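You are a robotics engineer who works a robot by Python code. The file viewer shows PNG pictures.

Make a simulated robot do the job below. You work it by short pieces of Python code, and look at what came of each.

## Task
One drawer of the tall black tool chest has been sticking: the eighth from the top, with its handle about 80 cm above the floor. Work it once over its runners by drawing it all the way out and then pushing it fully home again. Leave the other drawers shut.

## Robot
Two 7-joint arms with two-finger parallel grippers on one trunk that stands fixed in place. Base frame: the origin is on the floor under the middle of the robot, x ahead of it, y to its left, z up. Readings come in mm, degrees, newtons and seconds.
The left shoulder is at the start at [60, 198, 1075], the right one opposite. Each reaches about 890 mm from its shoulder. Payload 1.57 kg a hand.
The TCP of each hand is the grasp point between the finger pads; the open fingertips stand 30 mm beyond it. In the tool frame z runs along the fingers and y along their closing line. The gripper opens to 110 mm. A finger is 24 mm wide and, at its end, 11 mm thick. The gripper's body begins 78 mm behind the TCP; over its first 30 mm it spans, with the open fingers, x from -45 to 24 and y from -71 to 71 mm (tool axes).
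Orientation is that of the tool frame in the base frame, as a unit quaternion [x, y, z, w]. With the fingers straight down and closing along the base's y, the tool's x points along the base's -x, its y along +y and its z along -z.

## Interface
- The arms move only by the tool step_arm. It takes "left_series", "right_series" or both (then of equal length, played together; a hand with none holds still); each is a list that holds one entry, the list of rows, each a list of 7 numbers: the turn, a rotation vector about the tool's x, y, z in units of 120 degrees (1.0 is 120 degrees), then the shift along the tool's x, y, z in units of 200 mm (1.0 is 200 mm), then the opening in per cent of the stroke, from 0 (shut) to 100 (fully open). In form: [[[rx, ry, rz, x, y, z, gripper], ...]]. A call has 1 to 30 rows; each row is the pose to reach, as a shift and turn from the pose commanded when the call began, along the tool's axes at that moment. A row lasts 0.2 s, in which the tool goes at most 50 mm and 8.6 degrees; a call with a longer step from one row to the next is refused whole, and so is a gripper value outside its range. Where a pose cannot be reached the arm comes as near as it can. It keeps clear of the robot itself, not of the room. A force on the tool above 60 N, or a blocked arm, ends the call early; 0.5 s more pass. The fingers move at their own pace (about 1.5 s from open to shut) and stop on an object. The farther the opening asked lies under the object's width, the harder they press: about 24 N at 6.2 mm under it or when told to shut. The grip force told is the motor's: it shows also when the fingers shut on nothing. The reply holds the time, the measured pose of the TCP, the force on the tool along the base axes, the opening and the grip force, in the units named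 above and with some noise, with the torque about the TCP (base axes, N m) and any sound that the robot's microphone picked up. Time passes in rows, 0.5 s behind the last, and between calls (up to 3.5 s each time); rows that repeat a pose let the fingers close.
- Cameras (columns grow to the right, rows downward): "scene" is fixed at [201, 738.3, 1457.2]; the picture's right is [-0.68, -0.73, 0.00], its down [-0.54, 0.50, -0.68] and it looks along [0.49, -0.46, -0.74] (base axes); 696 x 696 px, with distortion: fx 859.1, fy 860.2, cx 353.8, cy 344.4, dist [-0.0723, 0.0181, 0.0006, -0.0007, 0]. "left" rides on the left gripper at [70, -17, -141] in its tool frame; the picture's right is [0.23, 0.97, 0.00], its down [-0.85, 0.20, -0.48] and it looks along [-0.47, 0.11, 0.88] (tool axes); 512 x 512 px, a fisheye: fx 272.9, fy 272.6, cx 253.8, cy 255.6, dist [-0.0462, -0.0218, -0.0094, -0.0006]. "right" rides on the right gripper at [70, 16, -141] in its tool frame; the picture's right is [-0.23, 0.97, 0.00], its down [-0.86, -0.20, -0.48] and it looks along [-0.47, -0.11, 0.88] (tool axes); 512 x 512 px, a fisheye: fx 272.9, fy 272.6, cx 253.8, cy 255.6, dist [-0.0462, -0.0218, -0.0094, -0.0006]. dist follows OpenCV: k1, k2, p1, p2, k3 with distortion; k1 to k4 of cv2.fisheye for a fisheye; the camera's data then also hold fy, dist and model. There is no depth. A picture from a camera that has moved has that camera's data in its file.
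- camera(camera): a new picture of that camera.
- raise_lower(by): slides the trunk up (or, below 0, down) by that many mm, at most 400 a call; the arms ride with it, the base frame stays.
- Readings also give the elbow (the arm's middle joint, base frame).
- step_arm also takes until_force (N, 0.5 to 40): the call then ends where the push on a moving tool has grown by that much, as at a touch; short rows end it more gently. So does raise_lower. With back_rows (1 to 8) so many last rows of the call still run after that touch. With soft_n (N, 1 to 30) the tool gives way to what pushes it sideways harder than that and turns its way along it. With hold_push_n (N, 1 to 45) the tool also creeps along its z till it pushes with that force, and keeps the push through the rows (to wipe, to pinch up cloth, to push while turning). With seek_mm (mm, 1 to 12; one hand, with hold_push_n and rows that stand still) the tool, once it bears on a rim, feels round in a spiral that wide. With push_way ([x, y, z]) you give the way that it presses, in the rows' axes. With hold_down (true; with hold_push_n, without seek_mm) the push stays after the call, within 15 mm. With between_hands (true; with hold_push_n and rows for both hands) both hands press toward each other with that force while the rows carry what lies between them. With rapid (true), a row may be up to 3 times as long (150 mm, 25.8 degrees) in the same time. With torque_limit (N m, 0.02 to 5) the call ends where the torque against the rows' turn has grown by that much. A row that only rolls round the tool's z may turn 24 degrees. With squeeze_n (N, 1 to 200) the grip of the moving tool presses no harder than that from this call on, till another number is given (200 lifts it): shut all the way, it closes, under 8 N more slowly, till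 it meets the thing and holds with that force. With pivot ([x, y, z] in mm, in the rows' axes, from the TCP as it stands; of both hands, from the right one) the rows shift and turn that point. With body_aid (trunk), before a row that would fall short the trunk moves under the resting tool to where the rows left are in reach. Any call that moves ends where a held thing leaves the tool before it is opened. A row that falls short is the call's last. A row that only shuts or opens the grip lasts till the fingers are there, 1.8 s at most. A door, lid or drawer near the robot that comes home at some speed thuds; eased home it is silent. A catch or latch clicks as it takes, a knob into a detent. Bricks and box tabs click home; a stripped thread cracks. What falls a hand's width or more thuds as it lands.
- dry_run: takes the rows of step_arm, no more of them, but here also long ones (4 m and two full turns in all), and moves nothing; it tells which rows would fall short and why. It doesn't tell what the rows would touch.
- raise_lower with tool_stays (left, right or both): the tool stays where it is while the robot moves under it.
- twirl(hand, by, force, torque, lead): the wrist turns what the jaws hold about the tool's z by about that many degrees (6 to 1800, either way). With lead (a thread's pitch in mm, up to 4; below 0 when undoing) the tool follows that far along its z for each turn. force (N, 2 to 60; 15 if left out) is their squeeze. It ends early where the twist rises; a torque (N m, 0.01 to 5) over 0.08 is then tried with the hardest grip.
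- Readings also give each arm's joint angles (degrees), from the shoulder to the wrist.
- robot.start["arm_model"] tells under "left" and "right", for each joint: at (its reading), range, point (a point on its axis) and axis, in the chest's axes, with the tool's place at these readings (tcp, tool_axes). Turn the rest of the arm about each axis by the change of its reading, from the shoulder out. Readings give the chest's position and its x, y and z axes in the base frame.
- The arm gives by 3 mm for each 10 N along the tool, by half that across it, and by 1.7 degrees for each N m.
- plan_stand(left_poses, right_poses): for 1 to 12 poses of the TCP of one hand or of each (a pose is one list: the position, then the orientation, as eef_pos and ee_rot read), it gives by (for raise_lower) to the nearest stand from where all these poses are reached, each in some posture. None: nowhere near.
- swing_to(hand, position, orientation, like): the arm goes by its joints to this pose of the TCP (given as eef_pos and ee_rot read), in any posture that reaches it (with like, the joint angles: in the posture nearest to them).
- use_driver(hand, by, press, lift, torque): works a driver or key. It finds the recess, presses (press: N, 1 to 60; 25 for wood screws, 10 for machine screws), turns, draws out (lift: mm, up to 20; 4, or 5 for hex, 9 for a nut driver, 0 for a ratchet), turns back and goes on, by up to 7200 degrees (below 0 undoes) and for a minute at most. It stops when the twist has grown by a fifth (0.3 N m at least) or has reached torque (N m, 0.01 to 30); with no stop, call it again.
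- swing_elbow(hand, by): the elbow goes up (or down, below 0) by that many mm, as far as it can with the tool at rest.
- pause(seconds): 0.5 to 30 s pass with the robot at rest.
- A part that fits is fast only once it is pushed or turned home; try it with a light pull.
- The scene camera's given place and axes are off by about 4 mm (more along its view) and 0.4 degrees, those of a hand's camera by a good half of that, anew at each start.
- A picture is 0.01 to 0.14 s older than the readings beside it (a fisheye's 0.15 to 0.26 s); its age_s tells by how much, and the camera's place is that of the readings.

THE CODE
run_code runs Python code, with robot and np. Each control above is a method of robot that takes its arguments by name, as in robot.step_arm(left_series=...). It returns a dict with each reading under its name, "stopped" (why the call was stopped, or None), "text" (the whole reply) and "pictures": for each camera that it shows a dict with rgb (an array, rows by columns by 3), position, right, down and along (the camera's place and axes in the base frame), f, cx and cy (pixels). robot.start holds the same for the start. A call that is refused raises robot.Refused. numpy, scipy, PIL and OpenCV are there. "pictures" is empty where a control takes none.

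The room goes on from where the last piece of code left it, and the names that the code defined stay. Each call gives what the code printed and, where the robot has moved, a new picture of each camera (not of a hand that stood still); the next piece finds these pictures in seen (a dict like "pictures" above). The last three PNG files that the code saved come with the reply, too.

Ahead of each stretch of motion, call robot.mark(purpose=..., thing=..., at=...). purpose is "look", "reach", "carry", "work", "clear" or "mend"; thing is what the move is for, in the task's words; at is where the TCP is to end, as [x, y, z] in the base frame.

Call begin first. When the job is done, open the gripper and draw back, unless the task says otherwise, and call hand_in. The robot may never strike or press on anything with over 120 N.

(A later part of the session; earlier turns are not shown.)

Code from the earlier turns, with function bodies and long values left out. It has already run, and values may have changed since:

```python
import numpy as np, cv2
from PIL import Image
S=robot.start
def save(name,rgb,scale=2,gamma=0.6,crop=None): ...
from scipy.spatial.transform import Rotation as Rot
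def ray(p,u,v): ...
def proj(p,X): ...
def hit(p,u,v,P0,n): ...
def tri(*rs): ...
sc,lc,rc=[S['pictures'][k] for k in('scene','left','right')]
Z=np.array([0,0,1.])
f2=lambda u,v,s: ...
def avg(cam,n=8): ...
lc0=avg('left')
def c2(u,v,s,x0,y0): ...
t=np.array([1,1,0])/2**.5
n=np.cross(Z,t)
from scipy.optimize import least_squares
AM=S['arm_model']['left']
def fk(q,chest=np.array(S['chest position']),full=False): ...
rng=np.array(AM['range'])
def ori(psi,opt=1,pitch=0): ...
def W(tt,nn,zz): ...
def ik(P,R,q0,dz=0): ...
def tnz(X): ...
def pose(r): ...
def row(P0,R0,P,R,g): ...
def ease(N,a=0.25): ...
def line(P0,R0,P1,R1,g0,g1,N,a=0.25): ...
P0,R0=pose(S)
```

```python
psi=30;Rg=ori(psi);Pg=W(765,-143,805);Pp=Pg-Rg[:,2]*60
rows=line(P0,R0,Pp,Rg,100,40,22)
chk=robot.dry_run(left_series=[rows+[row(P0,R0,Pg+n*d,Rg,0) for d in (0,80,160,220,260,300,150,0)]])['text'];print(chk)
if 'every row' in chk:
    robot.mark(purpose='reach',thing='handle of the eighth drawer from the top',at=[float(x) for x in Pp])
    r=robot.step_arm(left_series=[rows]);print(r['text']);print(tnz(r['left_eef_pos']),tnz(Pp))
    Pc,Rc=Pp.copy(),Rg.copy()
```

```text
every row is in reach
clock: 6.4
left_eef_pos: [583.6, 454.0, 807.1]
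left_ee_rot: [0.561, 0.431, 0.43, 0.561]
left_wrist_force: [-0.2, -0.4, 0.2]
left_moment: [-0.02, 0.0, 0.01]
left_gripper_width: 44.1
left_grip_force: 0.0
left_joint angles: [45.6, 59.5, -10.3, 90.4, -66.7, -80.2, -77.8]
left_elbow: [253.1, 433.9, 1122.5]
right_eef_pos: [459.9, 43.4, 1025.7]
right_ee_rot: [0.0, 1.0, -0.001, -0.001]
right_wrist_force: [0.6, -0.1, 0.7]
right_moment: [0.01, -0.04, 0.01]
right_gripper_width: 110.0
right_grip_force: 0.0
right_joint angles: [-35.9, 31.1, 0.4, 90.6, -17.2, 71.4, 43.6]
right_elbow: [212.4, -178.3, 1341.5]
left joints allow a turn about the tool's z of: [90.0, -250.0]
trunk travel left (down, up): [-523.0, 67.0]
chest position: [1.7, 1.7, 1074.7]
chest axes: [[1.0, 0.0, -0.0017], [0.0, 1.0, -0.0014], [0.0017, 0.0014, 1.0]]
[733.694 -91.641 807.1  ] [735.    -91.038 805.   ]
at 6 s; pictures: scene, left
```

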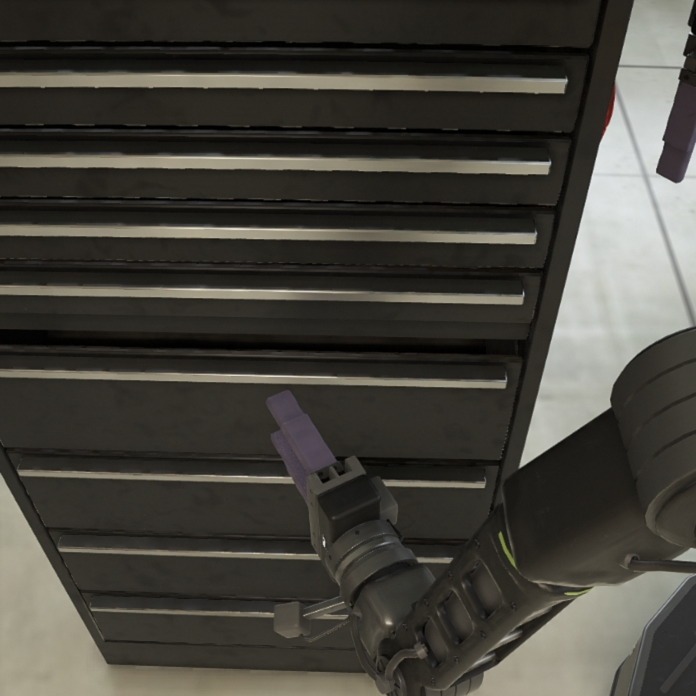

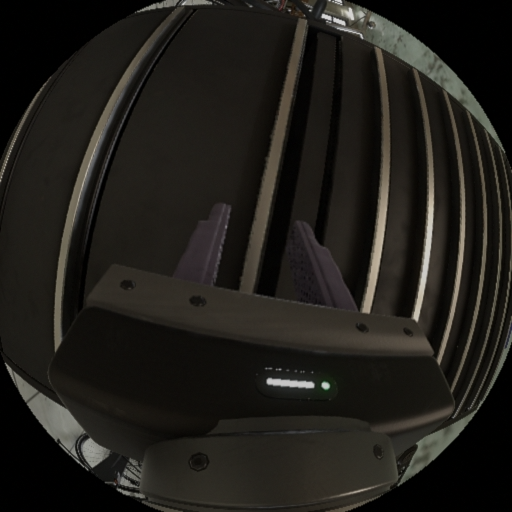

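```python
sc1=avg('scene');lc1=avg('left')
print({a:b for a,b in lc1.items() if a!='rgb'}, tnz(lc1['position']))
save('l.png',lc1['rgb'],2.5,0.55)
save('s.png',sc1['rgb'],8,0.55,(420,250,570,420))
def ortho(p,nn,t0,t1,z0,z1,s):
    tt,zz=np.meshgrid(np.arange(t1,t0,-1/s),np.arange(z1,z0,-1/s))
    X=tt[...,None]*t+zz[...,None]*Z+nn*n
    uv=proj(p,X.reshape(-1,3)).reshape(*tt.shape,2).astype(np.float32)
    return cv2.remap(p['rgb'].astype(np.float32),uv[...,0],uv[...,1],cv2.INTER_CUBIC)
save('o.png',ortho(lc1,-156,450,1150,350,1600,1),1,0.55)
```

```text
{'position': array([466.4, 559.9, 790.2]), 'right': array([0.061, 0.221, 0.973]), 'down': array([-0.683, -0.702,  0.202]), 'along': array([ 0.728, -0.677,  0.108]), 'f': 272.9, 'cx': 253.8, 'cy': 255.6, 'fy': 272.6, 'dist': array([-0.046, -0.022, -0.009, -0.001]), 'model': 'fisheye', 'age_s': 0.194} [725.704  66.114 790.2  ]
at 6 s; pictures: l.png, s.png, o.png
```

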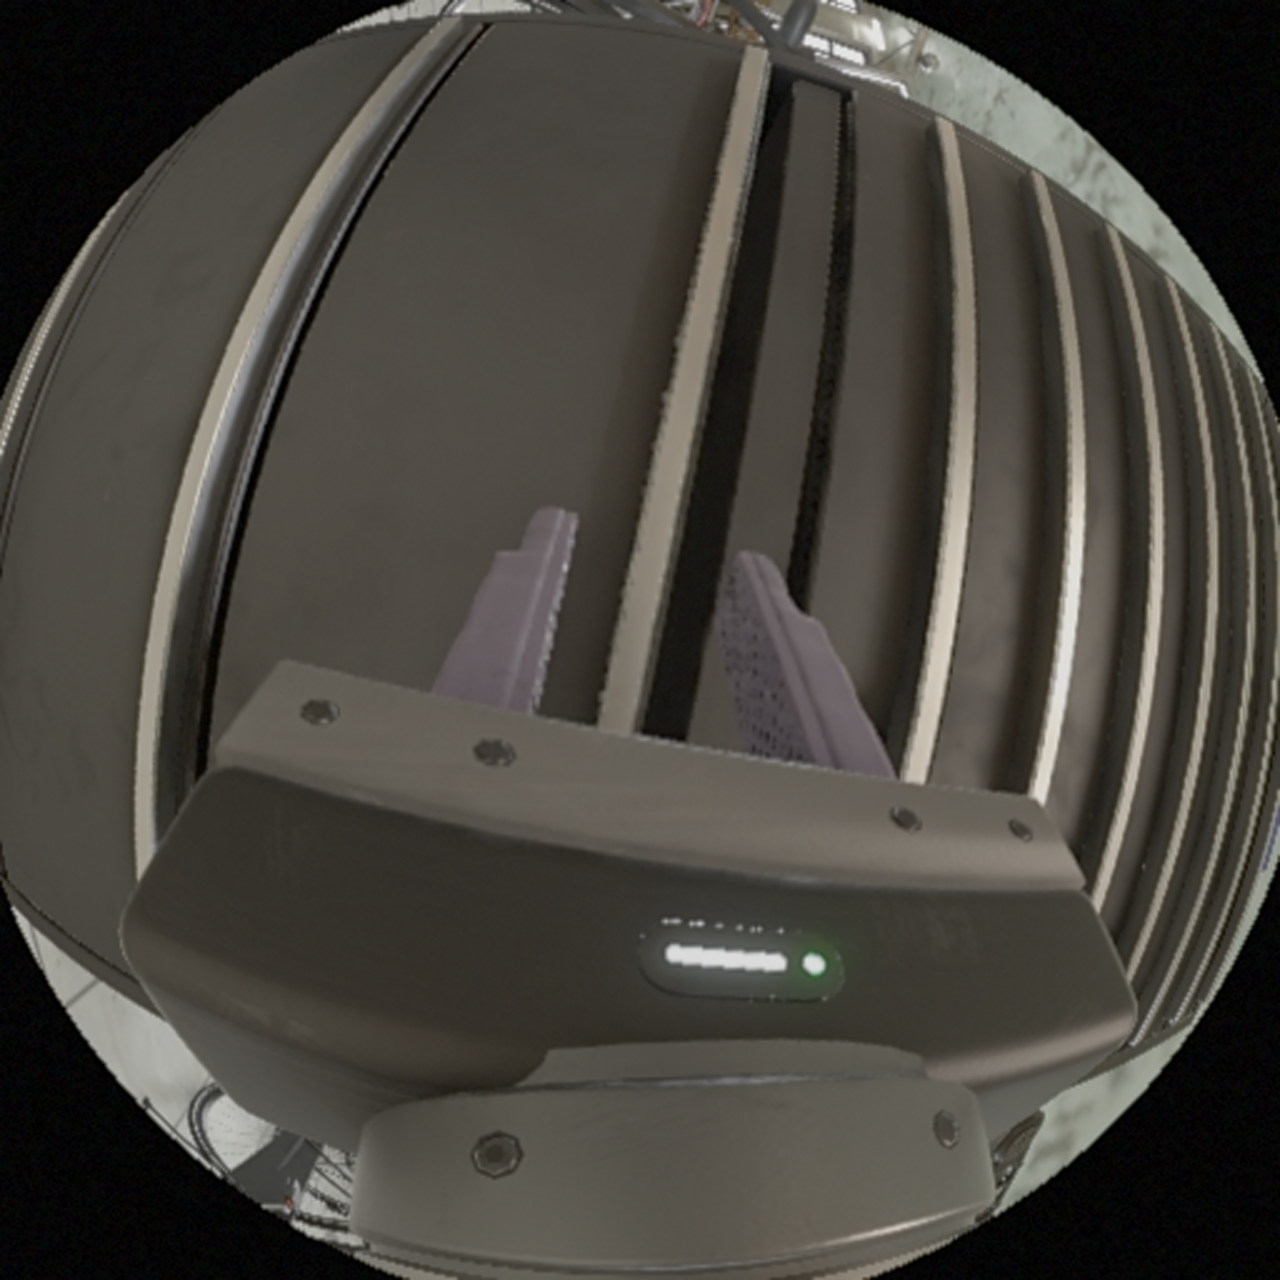

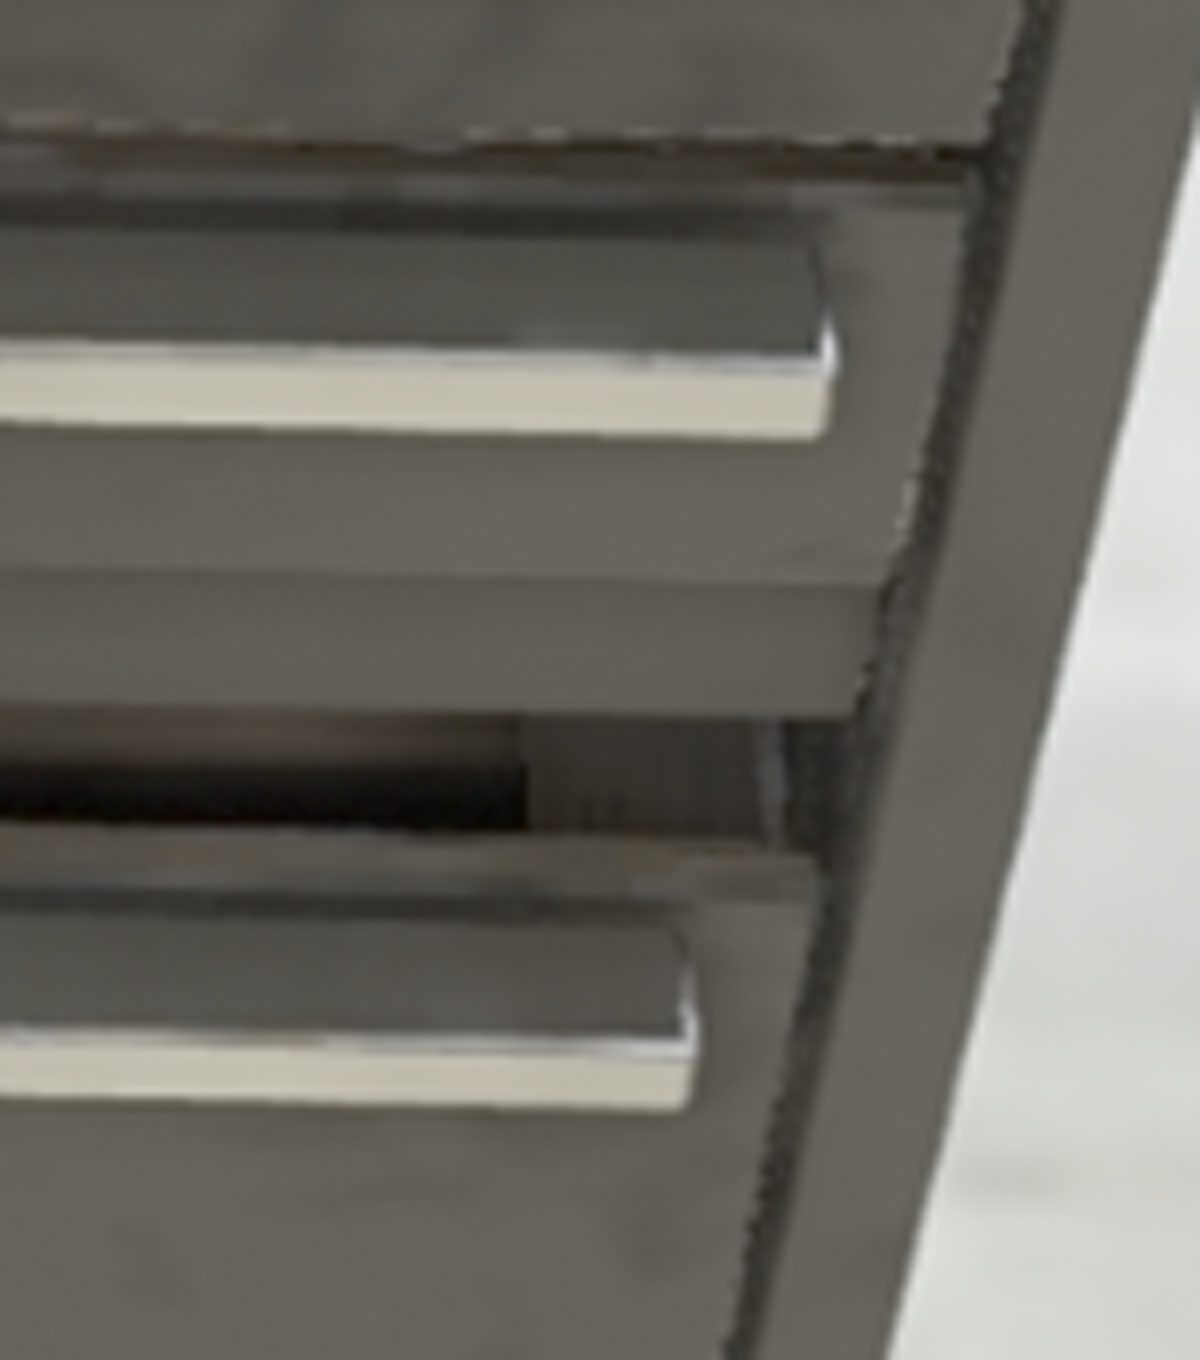

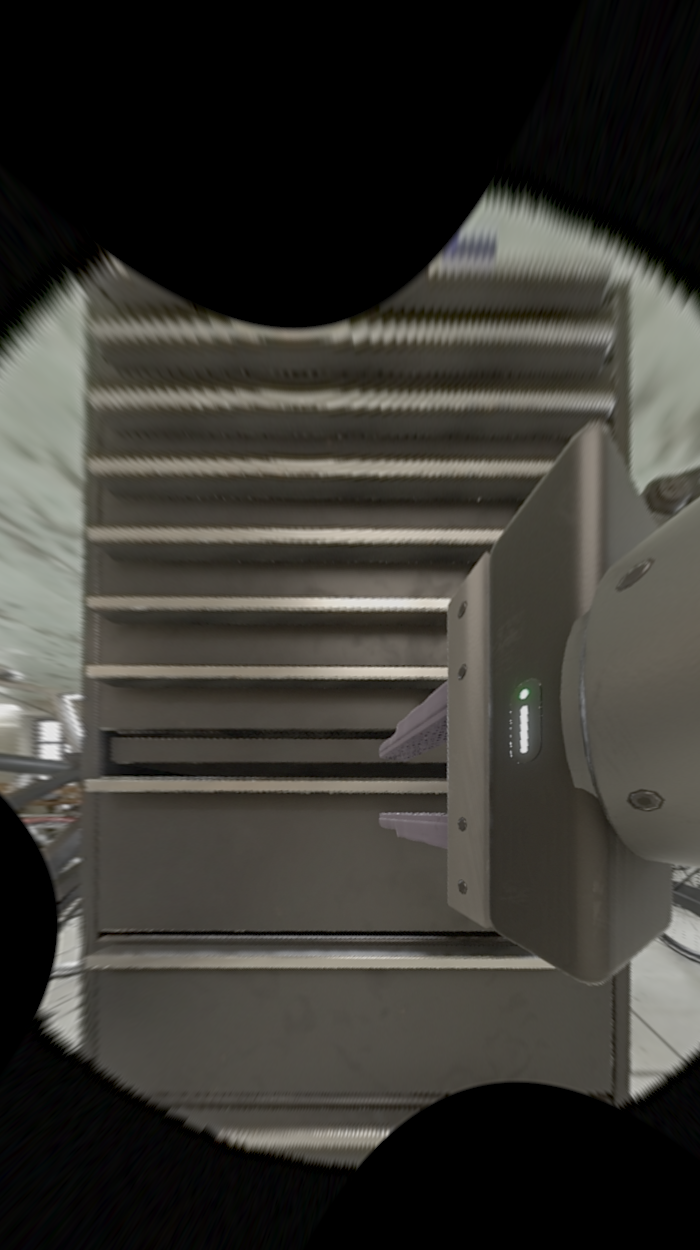

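```python
def strip(p,nn,tt,z0,half=22):
    zs=np.arange(z0-half,z0+half,0.25)
    prof=0
    for dt in np.arange(-8,9,2):
        uv=proj(p,np.array([W(tt+dt,nn,z) for z in zs])).astype(np.float32)
        prof=prof+cv2.remap(p['rgb'].mean(2).astype(np.float32),uv[None,:,0],uv[None,:,1],cv2.INTER_LINEAR)[0]
    i=np.argmax(prof);th=(prof[i]+np.percentile(prof,25))/2
    a=i;b=i
    while a>0 and prof[a]>th:a-=1
    while b<len(zs)-1 and prof[b]>th:b+=1
    return zs[a],zs[b]
for nn in (-156,-150,-146):
    print('n',nn)
    for z0 in (638,814,928,996):
        print(' l1',[tuple(np.round(strip(lc1,nn,tt,z0),1).tolist()) for tt in (730,850,950,1030)],' l0',np.round(strip(lc0,nn,548,z0,35),1),' sc',[tuple(np.round(strip(sc1,nn,tt,z0+5,30),1).tolist()) for tt in (560,760,1000)])
# fingertip corners drawn in
P1,R1=pose(r)
for nm,p,crop,s in (('s.png',sc1,(230,340,370,500),8),('l.png',lc1,(180,170,340,300),7)):
    save(nm,p['rgb'],s,0.55,crop);im=np.array(Image.open(nm))
    for x in(-12,12):
        for y in(-33,-22,22,33):
            u,v=proj(p,P1+R1@[x,y,30])[0];cv2.circle(im,(int((u-crop[0]+.5)*s),int((v-crop[1]+.5)*s)),4,(255,0,0),-1)
    Image.fromarray(im).save(nm)
```

```text
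n -156
 l1 [(632.5, 644.5), (632.8, 648.8), (632.8, 648.0), (632.8, 647.0)]  l0 [613.8 628.2]  sc [(639.5, 650.8), (639.2, 652.2), (637.0, 650.5)]
 l1 [(807.8, 819.8), (808.5, 820.0), (809.0, 821.2), (808.8, 823.2)]  l0 [796.8 808.2]  sc [(814.8, 827.0), (815.0, 827.0), (812.8, 825.5)]
 l1 [(923.2, 933.2), (922.5, 934.0), (923.2, 934.5), (924.2, 935.0)]  l0 [915.2 927.2]  sc [(929.2, 941.2), (929.0, 941.0), (927.2, 938.2)]
 l1 [(991.8, 1002.2), (992.0, 1002.8), (991.5, 1003.2), (992.0, 1003.8)]  l0 [986.8 998.2]  sc [(998.5, 1010.5), (998.0, 1009.8), (971.0, 971.0)]
n -150
 l1 [(636.8, 648.2), (637.0, 652.2), (637.0, 651.5), (636.8, 650.5)]  l0 [626. 640.]  sc [(648.8, 659.5), (648.5, 661.2), (646.2, 659.2)]
 l1 [(807.2, 818.8), (808.2, 819.2), (808.8, 820.2), (808.0, 822.5)]  l0 [804.2 815.5]  sc [(822.0, 834.0), (822.2, 834.0), (820.0, 832.5)]
 l1 [(919.8, 929.5), (919.0, 930.0), (919.5, 930.5), (920.5, 931.2)]  l0 [919.8 931.5]  sc [(935.2, 947.0), (935.0, 946.8), (933.2, 941.8)]
 l1 [(986.5, 996.2), (986.8, 997.0), (986.5, 997.2), (987.2, 997.8)]  l0 [ 989.5 1000.8]  sc [(1003.8, 1015.5), (1003.0, 1014.8), (971.0, 971.0)]
n -146
 l1 [(639.8, 651.0), (639.8, 654.8), (640.0, 653.8), (639.5, 653.2)]  l0 [634.2 647.8]  sc [(655.0, 665.2), (654.5, 667.2), (652.2, 665.2)]
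 l1 [(807.0, 818.2), (807.8, 818.8), (808.5, 819.8), (808.0, 821.5)]  l0 [809.2 820.2]  sc [(827.0, 838.5), (827.0, 838.5), (825.0, 837.2)]
 l1 [(917.5, 926.8), (917.5, 927.2), (917.5, 927.8), (918.2, 928.5)]  l0 [922.8 934.2]  sc [(939.2, 950.8), (938.8, 950.5), (903.0, 925.5)]
 l1 [(983.0, 992.5), (983.2, 993.2), (982.8, 993.5), (983.8, 993.8)]  l0 [ 991.2 1002.2]  sc [(1007.2, 1018.8), (1006.5, 1018.0), (971.0, 971.0)]
at 6 s; pictures: s.png, l.png
```

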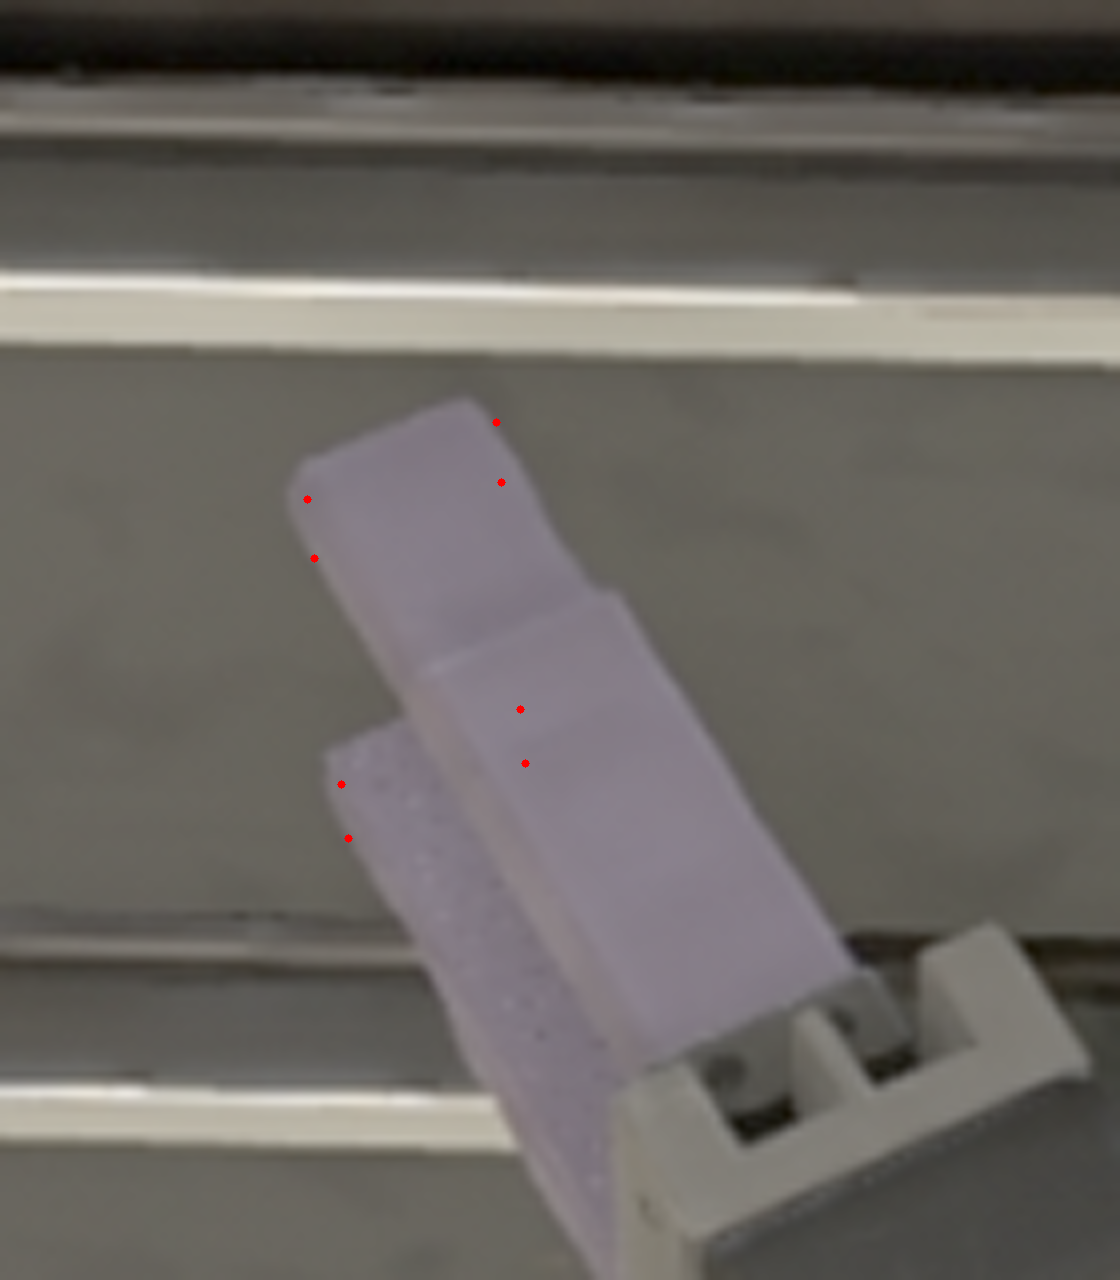

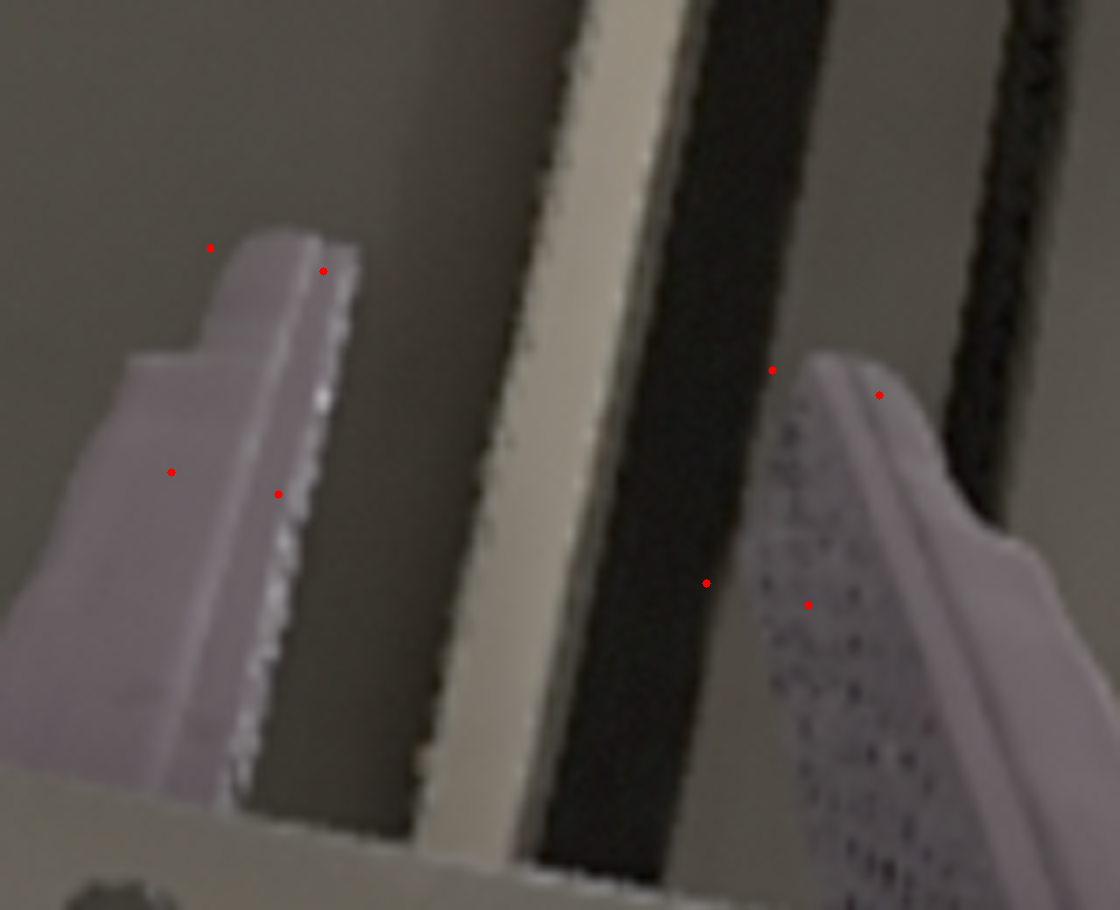

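```python
P1,R1=pose(r)
Pg=W(764,-143,810)
rows=[]
for s in ease(8,0.2):
    P=P1+(Pg-P1)*s;P[2]=P1[2]+(Pg[2]-P1[2])*min(1,2*s)
    rows.append(row(P1,R1,P,R1,40-10*s))
robot.mark(purpose='reach',thing='handle of the eighth drawer from the top',at=[float(x) for x in Pg])
r=robot.step_arm(left_series=[rows],until_force=4);print(r['text']);print(tnz(r['left_eef_pos']),tnz(r['left_wrist_force']))
save('s.png',avg('scene',4)['rgb'],8,0.55,(210,310,350,470))
```

```text
clock: 9.5
left_eef_pos: [640.9, 438.9, 808.9]
left_ee_rot: [0.56, 0.431, 0.43, 0.562]
left_wrist_force: [-0.8, 0.4, 0.5]
left_moment: [0.01, 0.03, -0.01]
left_gripper_width: 31.9
left_grip_force: 0.1
left_joint angles: [48.3, 62.4, 1.2, 82.8, -69.6, -69.3, -77.3]
left_elbow: [252.8, 440.1, 1104.5]
right_eef_pos: [459.9, 43.4, 1025.7]
right_ee_rot: [0.0, 1.0, -0.001, -0.001]
right_wrist_force: [-0.1, -0.4, -0.3]
right_moment: [0.05, -0.01, -0.01]
right_gripper_width: 110.0
right_grip_force: 0.1
right_joint angles: [-35.9, 31.1, 0.4, 90.6, -17.2, 71.3, 43.6]
right_elbow: [213.0, -178.2, 1341.2]
left joints allow a turn about the tool's z of: [100.0, -250.0]
trunk travel left (down, up): [-523.0, 67.0]
chest position: [1.8, 1.7, 1075.1]
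chest axes: [[1.0, 0.0, -0.0018], [0.0, 1.0, -0.0014], [0.0018, 0.0014, 1.0]]
[ 763.534 -142.836  808.9  ] [-0.283  0.849  0.5  ]
at 10 s; pictures: scene, left, s.png
```

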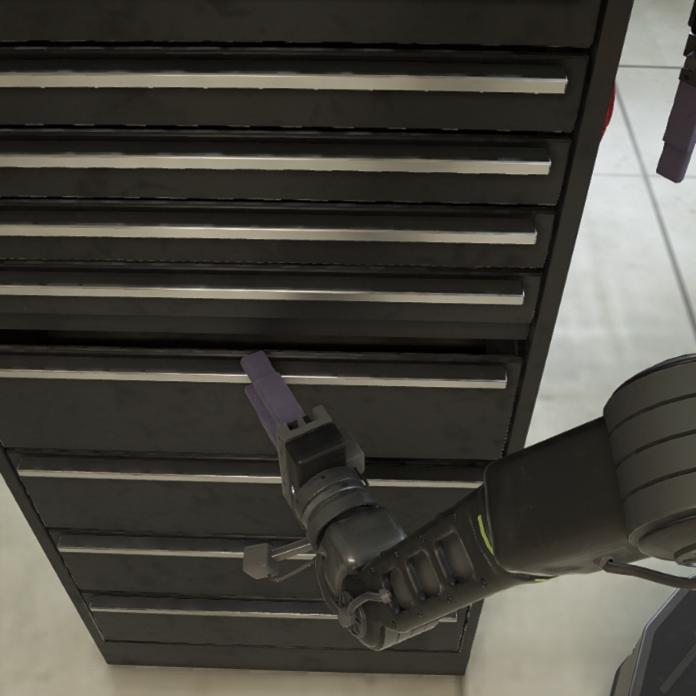

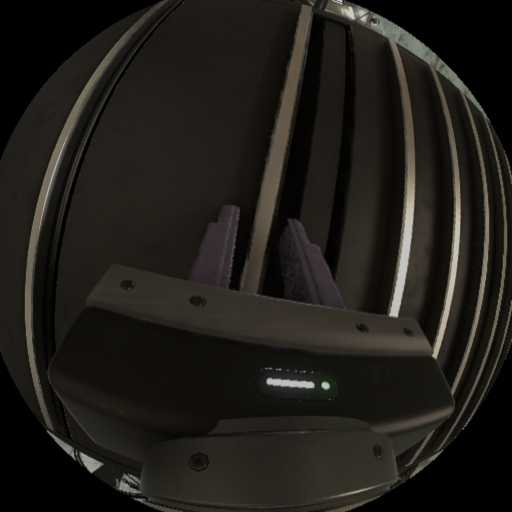

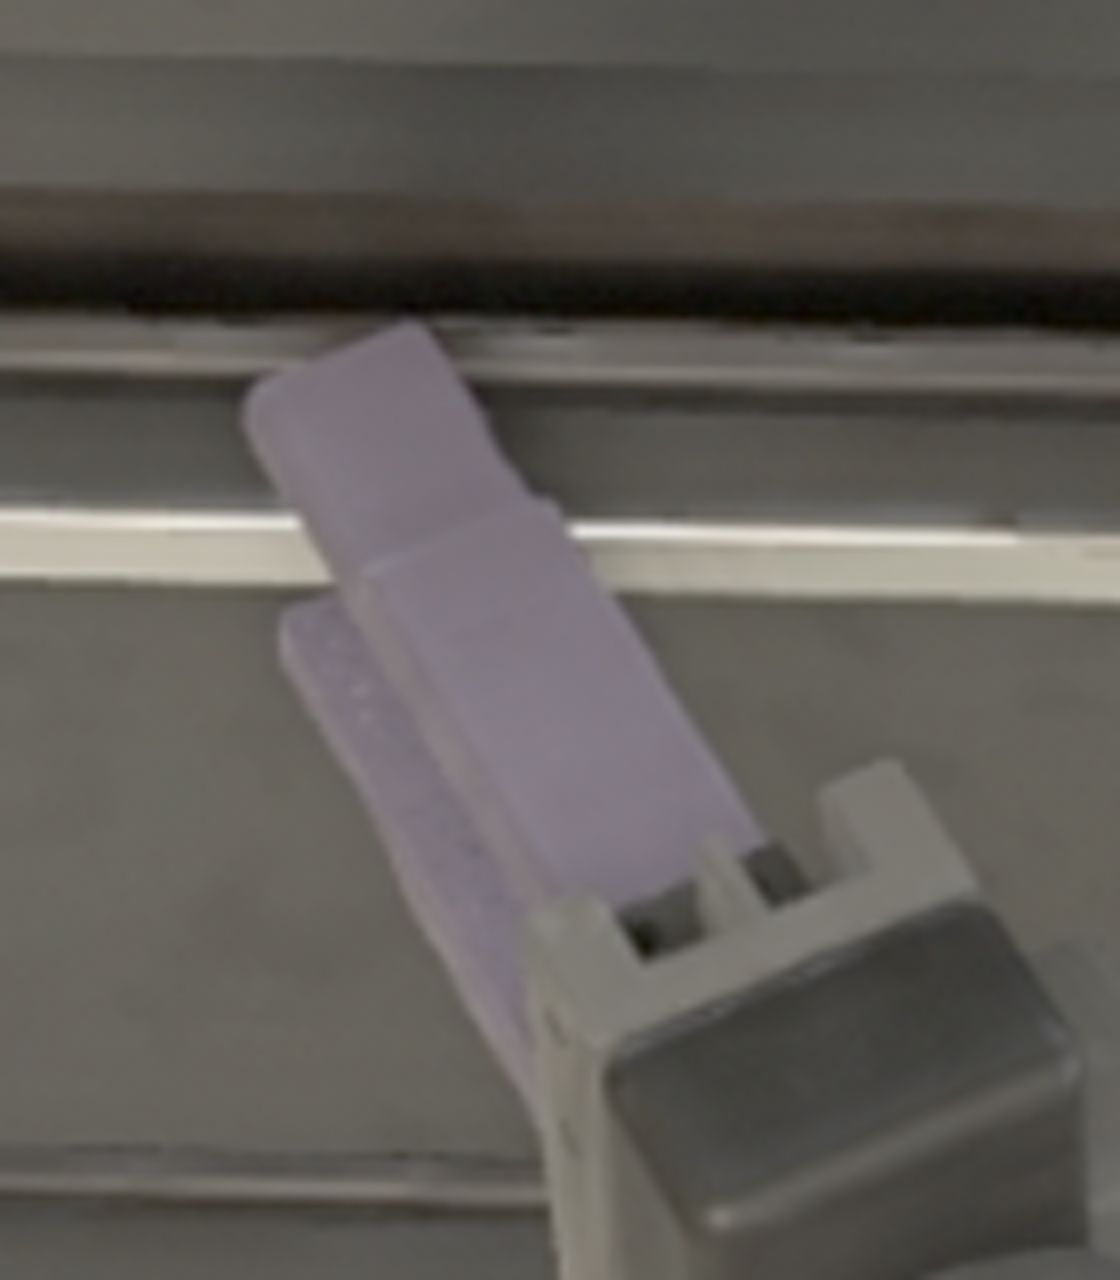

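```python
robot.mark(purpose='reach',thing='handle of the eighth drawer from the top',at=[float(x) for x in r['left_eef_pos']])
r=robot.step_arm(left_series=[[[0,0,0,0,0,0,0]]]);print(r['text']);print(tnz(r['left_eef_pos']),tnz(r['left_wrist_force']))
rgrip=r
sc2=avg('scene');lc2=avg('left')
save('s.png',sc2['rgb'],8,0.55,(210,310,350,470));save('l.png',lc2['rgb'],7,0.55,(180,170,340,300))
P1,R1=pose(r)
print(robot.dry_run(left_series=[[row(P1,R1,P1+n*d,R1,0) for d in np.linspace(11,330,30)]])['text'])
```

```text
clock: 10.5
left_eef_pos: [641.1, 439.0, 809.4]
left_ee_rot: [0.562, 0.43, 0.429, 0.561]
left_wrist_force: [-0.4, 1.2, 3.4]
left_mean force: [0.09, -0.02, 1.11]
left_moment: [0.13, 0.02, 0.07]
left_gripper_width: 11.7
left_grip_force: 24.1
left_joint angles: [48.2, 62.5, 1.2, 82.7, -69.7, -69.3, -77.4]
left_elbow: [254.0, 439.1, 1103.1]
right_eef_pos: [459.8, 43.3, 1025.7]
right_ee_rot: [0.0, 1.0, -0.001, -0.001]
right_wrist_force: [0.5, -0.3, 0.6]
right_mean force: [-0.05, 0.02, 0.09]
right_moment: [0.02, -0.01, -0.02]
right_gripper_width: 110.0
right_grip_force: 0.0
right_joint angles: [-35.9, 31.1, 0.4, 90.6, -17.2, 71.3, 43.6]
right_elbow: [213.0, -178.2, 1341.2]
left joints allow a turn about the tool's z of: [100.0, -250.0]
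trunk travel left (down, up): [-523.0, 67.0]
chest position: [1.6, 1.6, 1075.1]
chest axes: [[1.0, 0.0, -0.0016], [0.0, 1.0, -0.0013], [0.0016, 0.0013, 1.0]]
[ 763.746 -142.906  809.4  ] [0.566 1.131 3.4  ]
every row is in reach
at 11 s; pictures: scene, left, s.png, l.png
```

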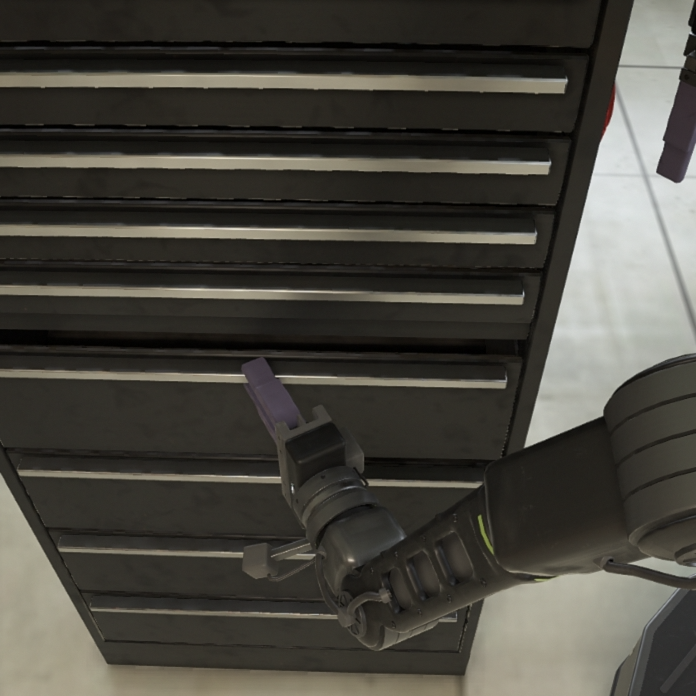

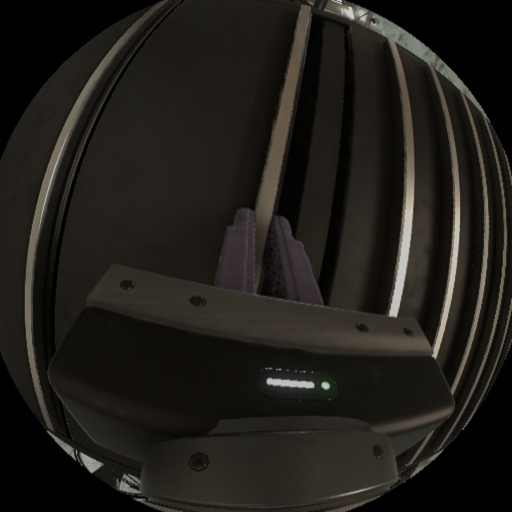

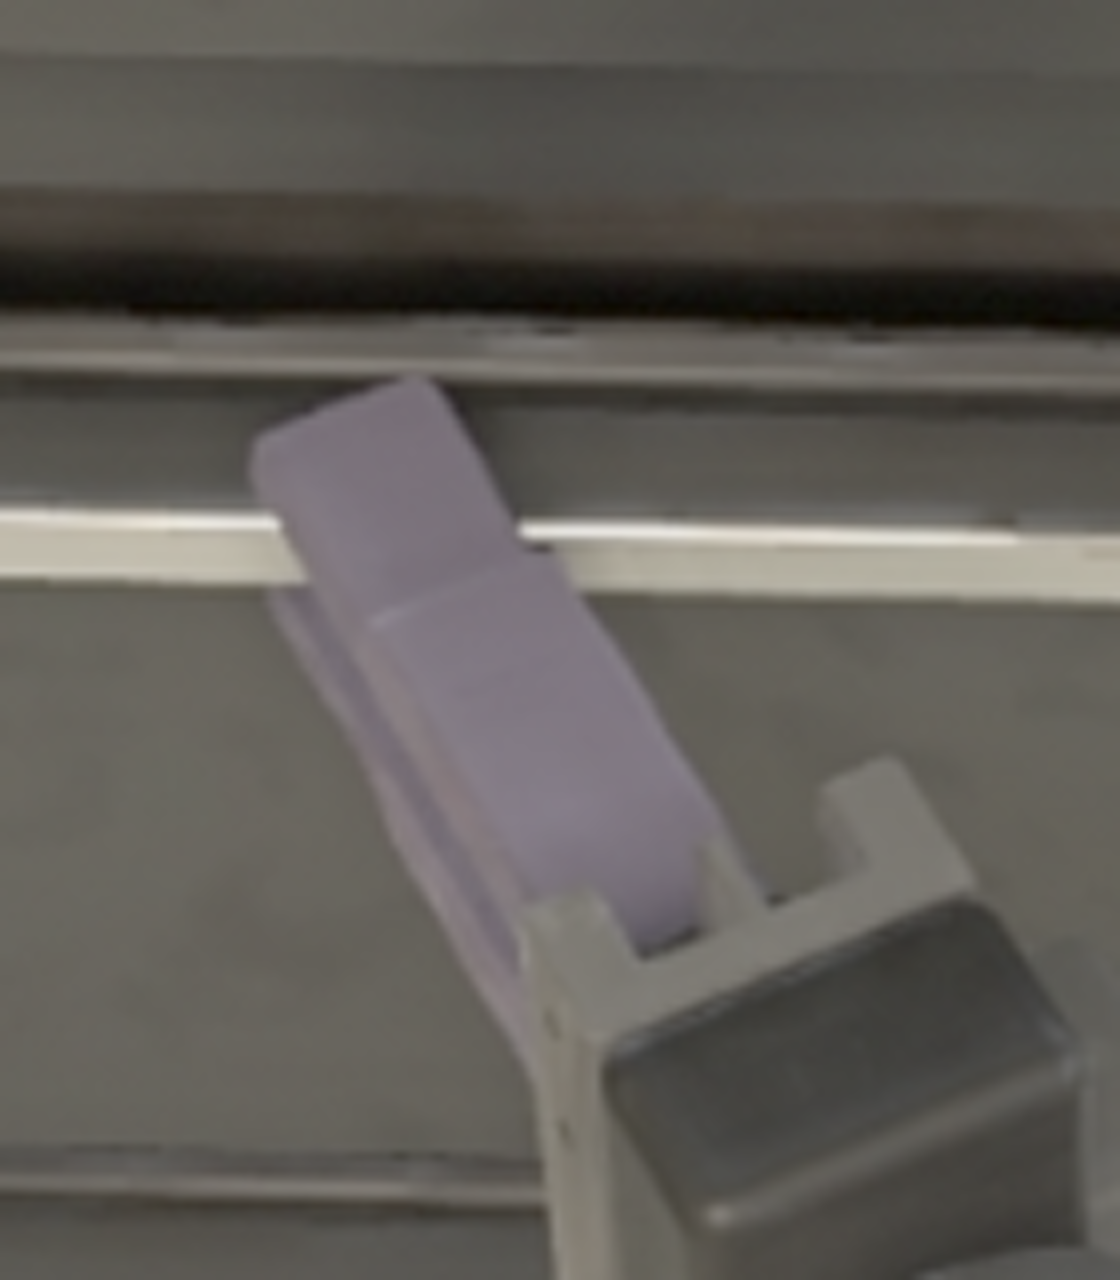

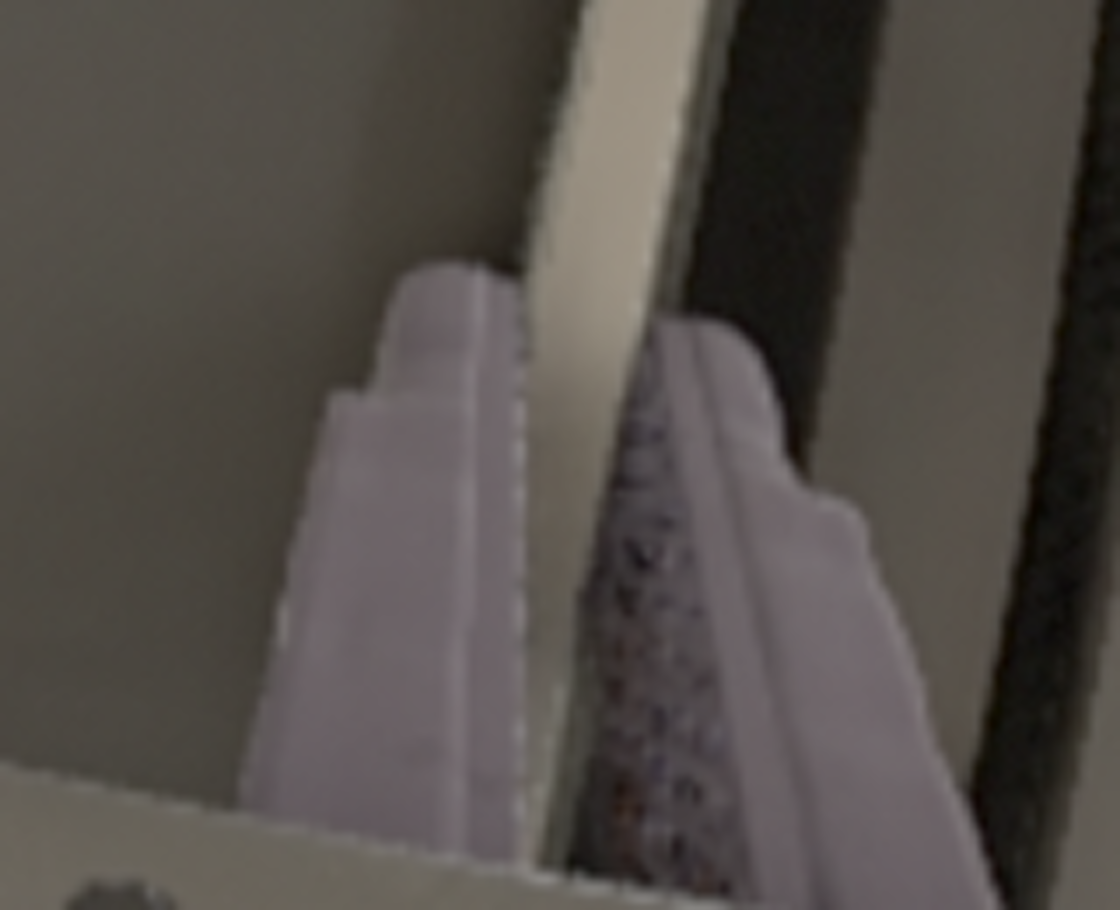

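```python
Phome=np.array(rgrip['left_eef_pos'])
P1,R1=pose(r)
robot.mark(purpose='work',thing='eighth drawer from the top: draw it all the way out',at=[float(x) for x in P1+n*170])
rows=[row(P1,R1,P1+n*170*s,R1,0) for s in np.linspace(0,1,31)[1:]]
r=robot.step_arm(left_series=[rows],until_force=22);print(r['text']);print(tnz(r['left_eef_pos']),tnz(r['left_wrist_force']))
save('l.png',avg('left',4)['rgb'],7,0.55,(180,170,340,300))
```

```text
clock: 17.8
left_eef_pos: [523.1, 558.7, 810.3]
left_ee_rot: [0.562, 0.428, 0.43, 0.562]
left_wrist_force: [6.8, 1.4, -0.5]
left_moment: [0.08, 0.02, -0.23]
left_gripper_width: 11.8
left_grip_force: 24.4
left_joint angles: [75.7, 61.8, 16.4, 77.2, -97.5, -70.4, -66.8]
left_elbow: [140.5, 495.8, 1087.6]
right_eef_pos: [460.2, 43.5, 1025.5]
right_ee_rot: [0.0, 1.0, -0.001, -0.001]
right_wrist_force: [-0.3, -0.7, 0.2]
right_moment: [-0.01, 0.0, -0.01]
right_gripper_width: 110.0
right_grip_force: 0.1
right_joint angles: [-35.8, 31.1, 0.4, 90.6, -17.2, 71.3, 43.6]
right_elbow: [213.0, -178.2, 1341.2]
left joints allow a turn about the tool's z of: [100.0, -240.0]
trunk travel left (down, up): [-523.0, 67.0]
chest position: [2.2, 1.9, 1075.9]
chest axes: [[1.0, -0.0001, -0.0019], [0.0001, 1.0, -0.0017], [0.0019, 0.0017, 1.0]]
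[764.948  25.173 810.3  ] [ 5.798 -3.818 -0.5  ]
at 18 s; pictures: scene, left, l.png
```

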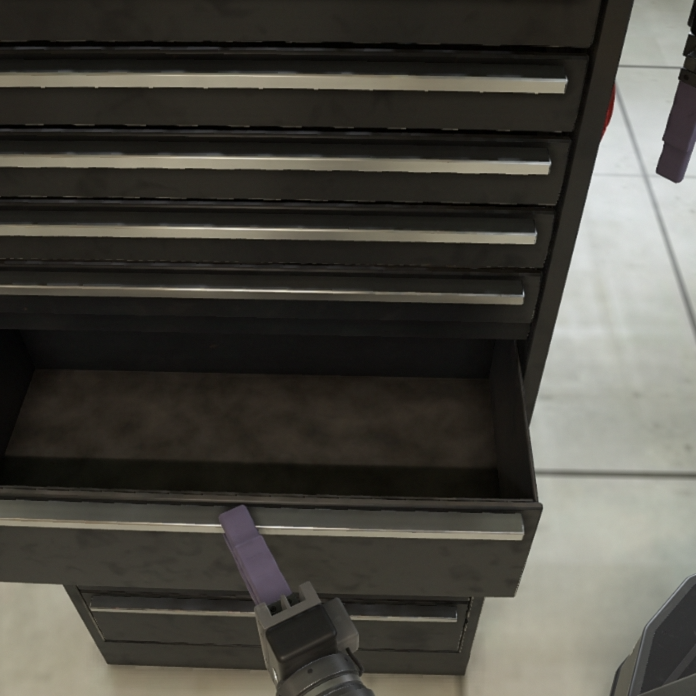

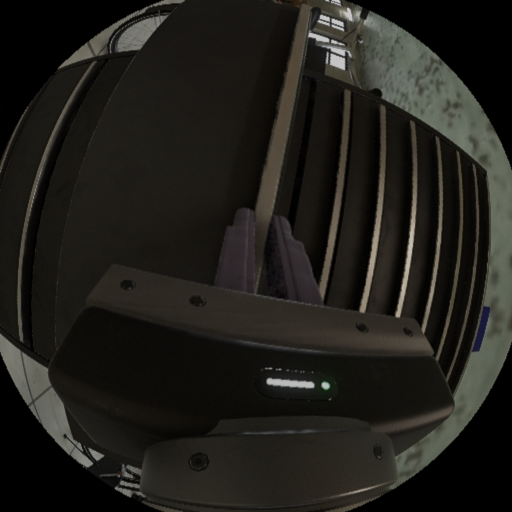

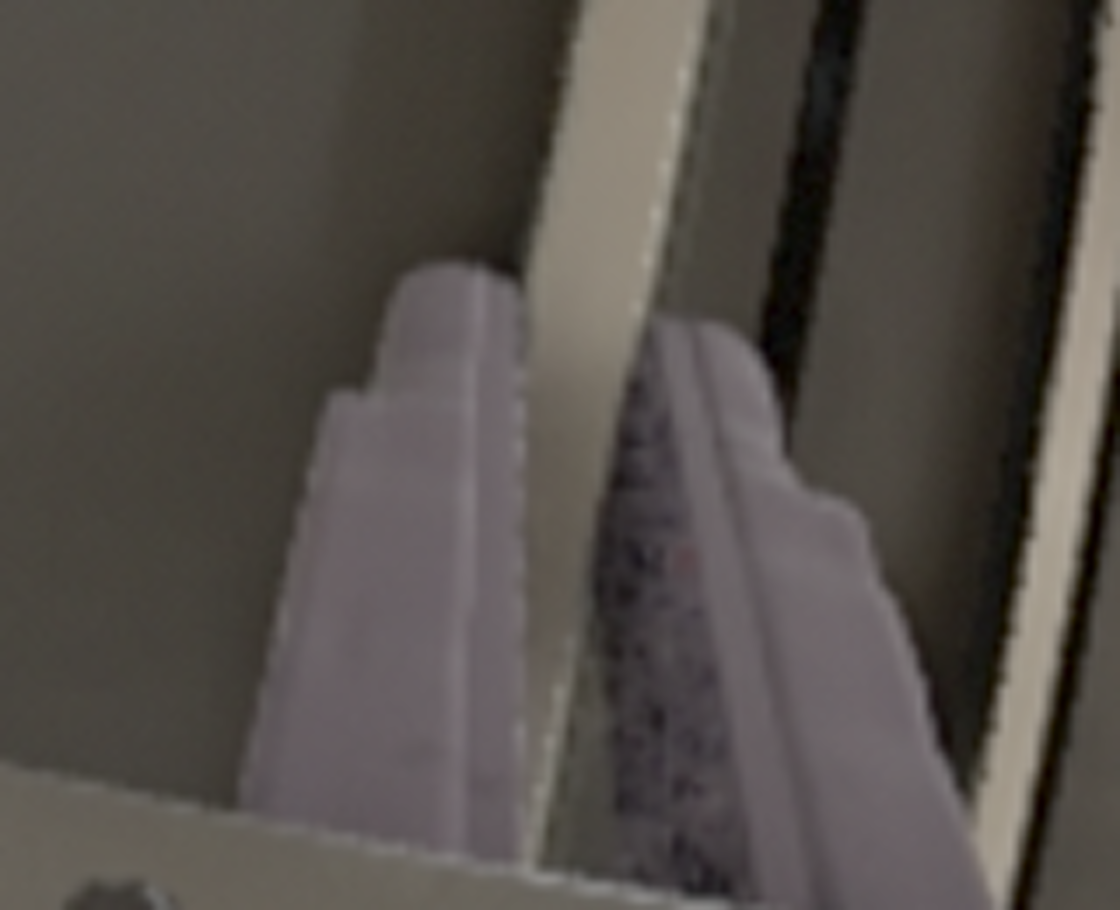

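```python
P1,R1=pose(r)
d=n+0.007*t;d/=np.linalg.norm(d)
robot.mark(purpose='work',thing='eighth drawer from the top: draw it all the way out',at=[float(x) for x in P1+d*90])
rows=[row(P1,R1,P1+d*135*s+t*0.8*min(1,4*s),R1,0) for s in np.linspace(0,1,31)[1:]]
r=robot.step_arm(left_series=[rows],until_force=13);print(r['text']);print(tnz(r['left_eef_pos']),tnz(r['left_wrist_force']),'out',(np.array(r['left_eef_pos'])-Phome)@n)
sc3=avg('scene',4);lc3=avg('left',4)
save('l.png',lc3['rgb'],7,0.55,(180,170,340,300));save('s.png',sc3['rgb'],2,0.5)
```

```text
clock: 21.3
left_eef_pos: [486.5, 595.3, 810.1]
left_ee_rot: [0.563, 0.427, 0.428, 0.563]
left_wrist_force: [2.9, -0.9, 2.0]
left_moment: [0.06, 0.01, -0.35]
left_gripper_width: 11.8
left_grip_force: 23.9
left_joint angles: [84.7, 64.2, 24.4, 71.8, -109.0, -70.3, -60.2]
left_elbow: [101.4, 506.5, 1070.7]
right_eef_pos: [461.1, 42.5, 1024.0]
right_ee_rot: [0.0, 1.0, -0.001, -0.001]
right_wrist_force: [0.4, 0.5, -0.4]
right_moment: [0.03, -0.02, 0.01]
right_gripper_width: 110.0
right_grip_force: 0.1
right_joint angles: [-35.8, 31.1, 0.4, 90.3, -17.2, 71.7, 43.5]
right_elbow: [213.9, -178.1, 1340.5]
left joints allow a turn about the tool's z of: [130.0, -230.0]
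trunk travel left (down, up): [-521.0, 69.0]
chest position: [2.1, 1.7, 1071.2]
chest axes: [[1.0, 0.0004, -0.0015], [-0.0004, 1.0, -0.0015], [0.0015, 0.0015, 1.0]]
stopped in row 15 (left hand): the force on the tool changed by as much as was asked; the commanded pose now lies on the row's line, as far along as the tool got
[764.948  76.933 810.1  ] [ 1.414 -2.687  2.   ] out 219.8394982708976
at 21 s; pictures: scene, left, l.png, s.png
```

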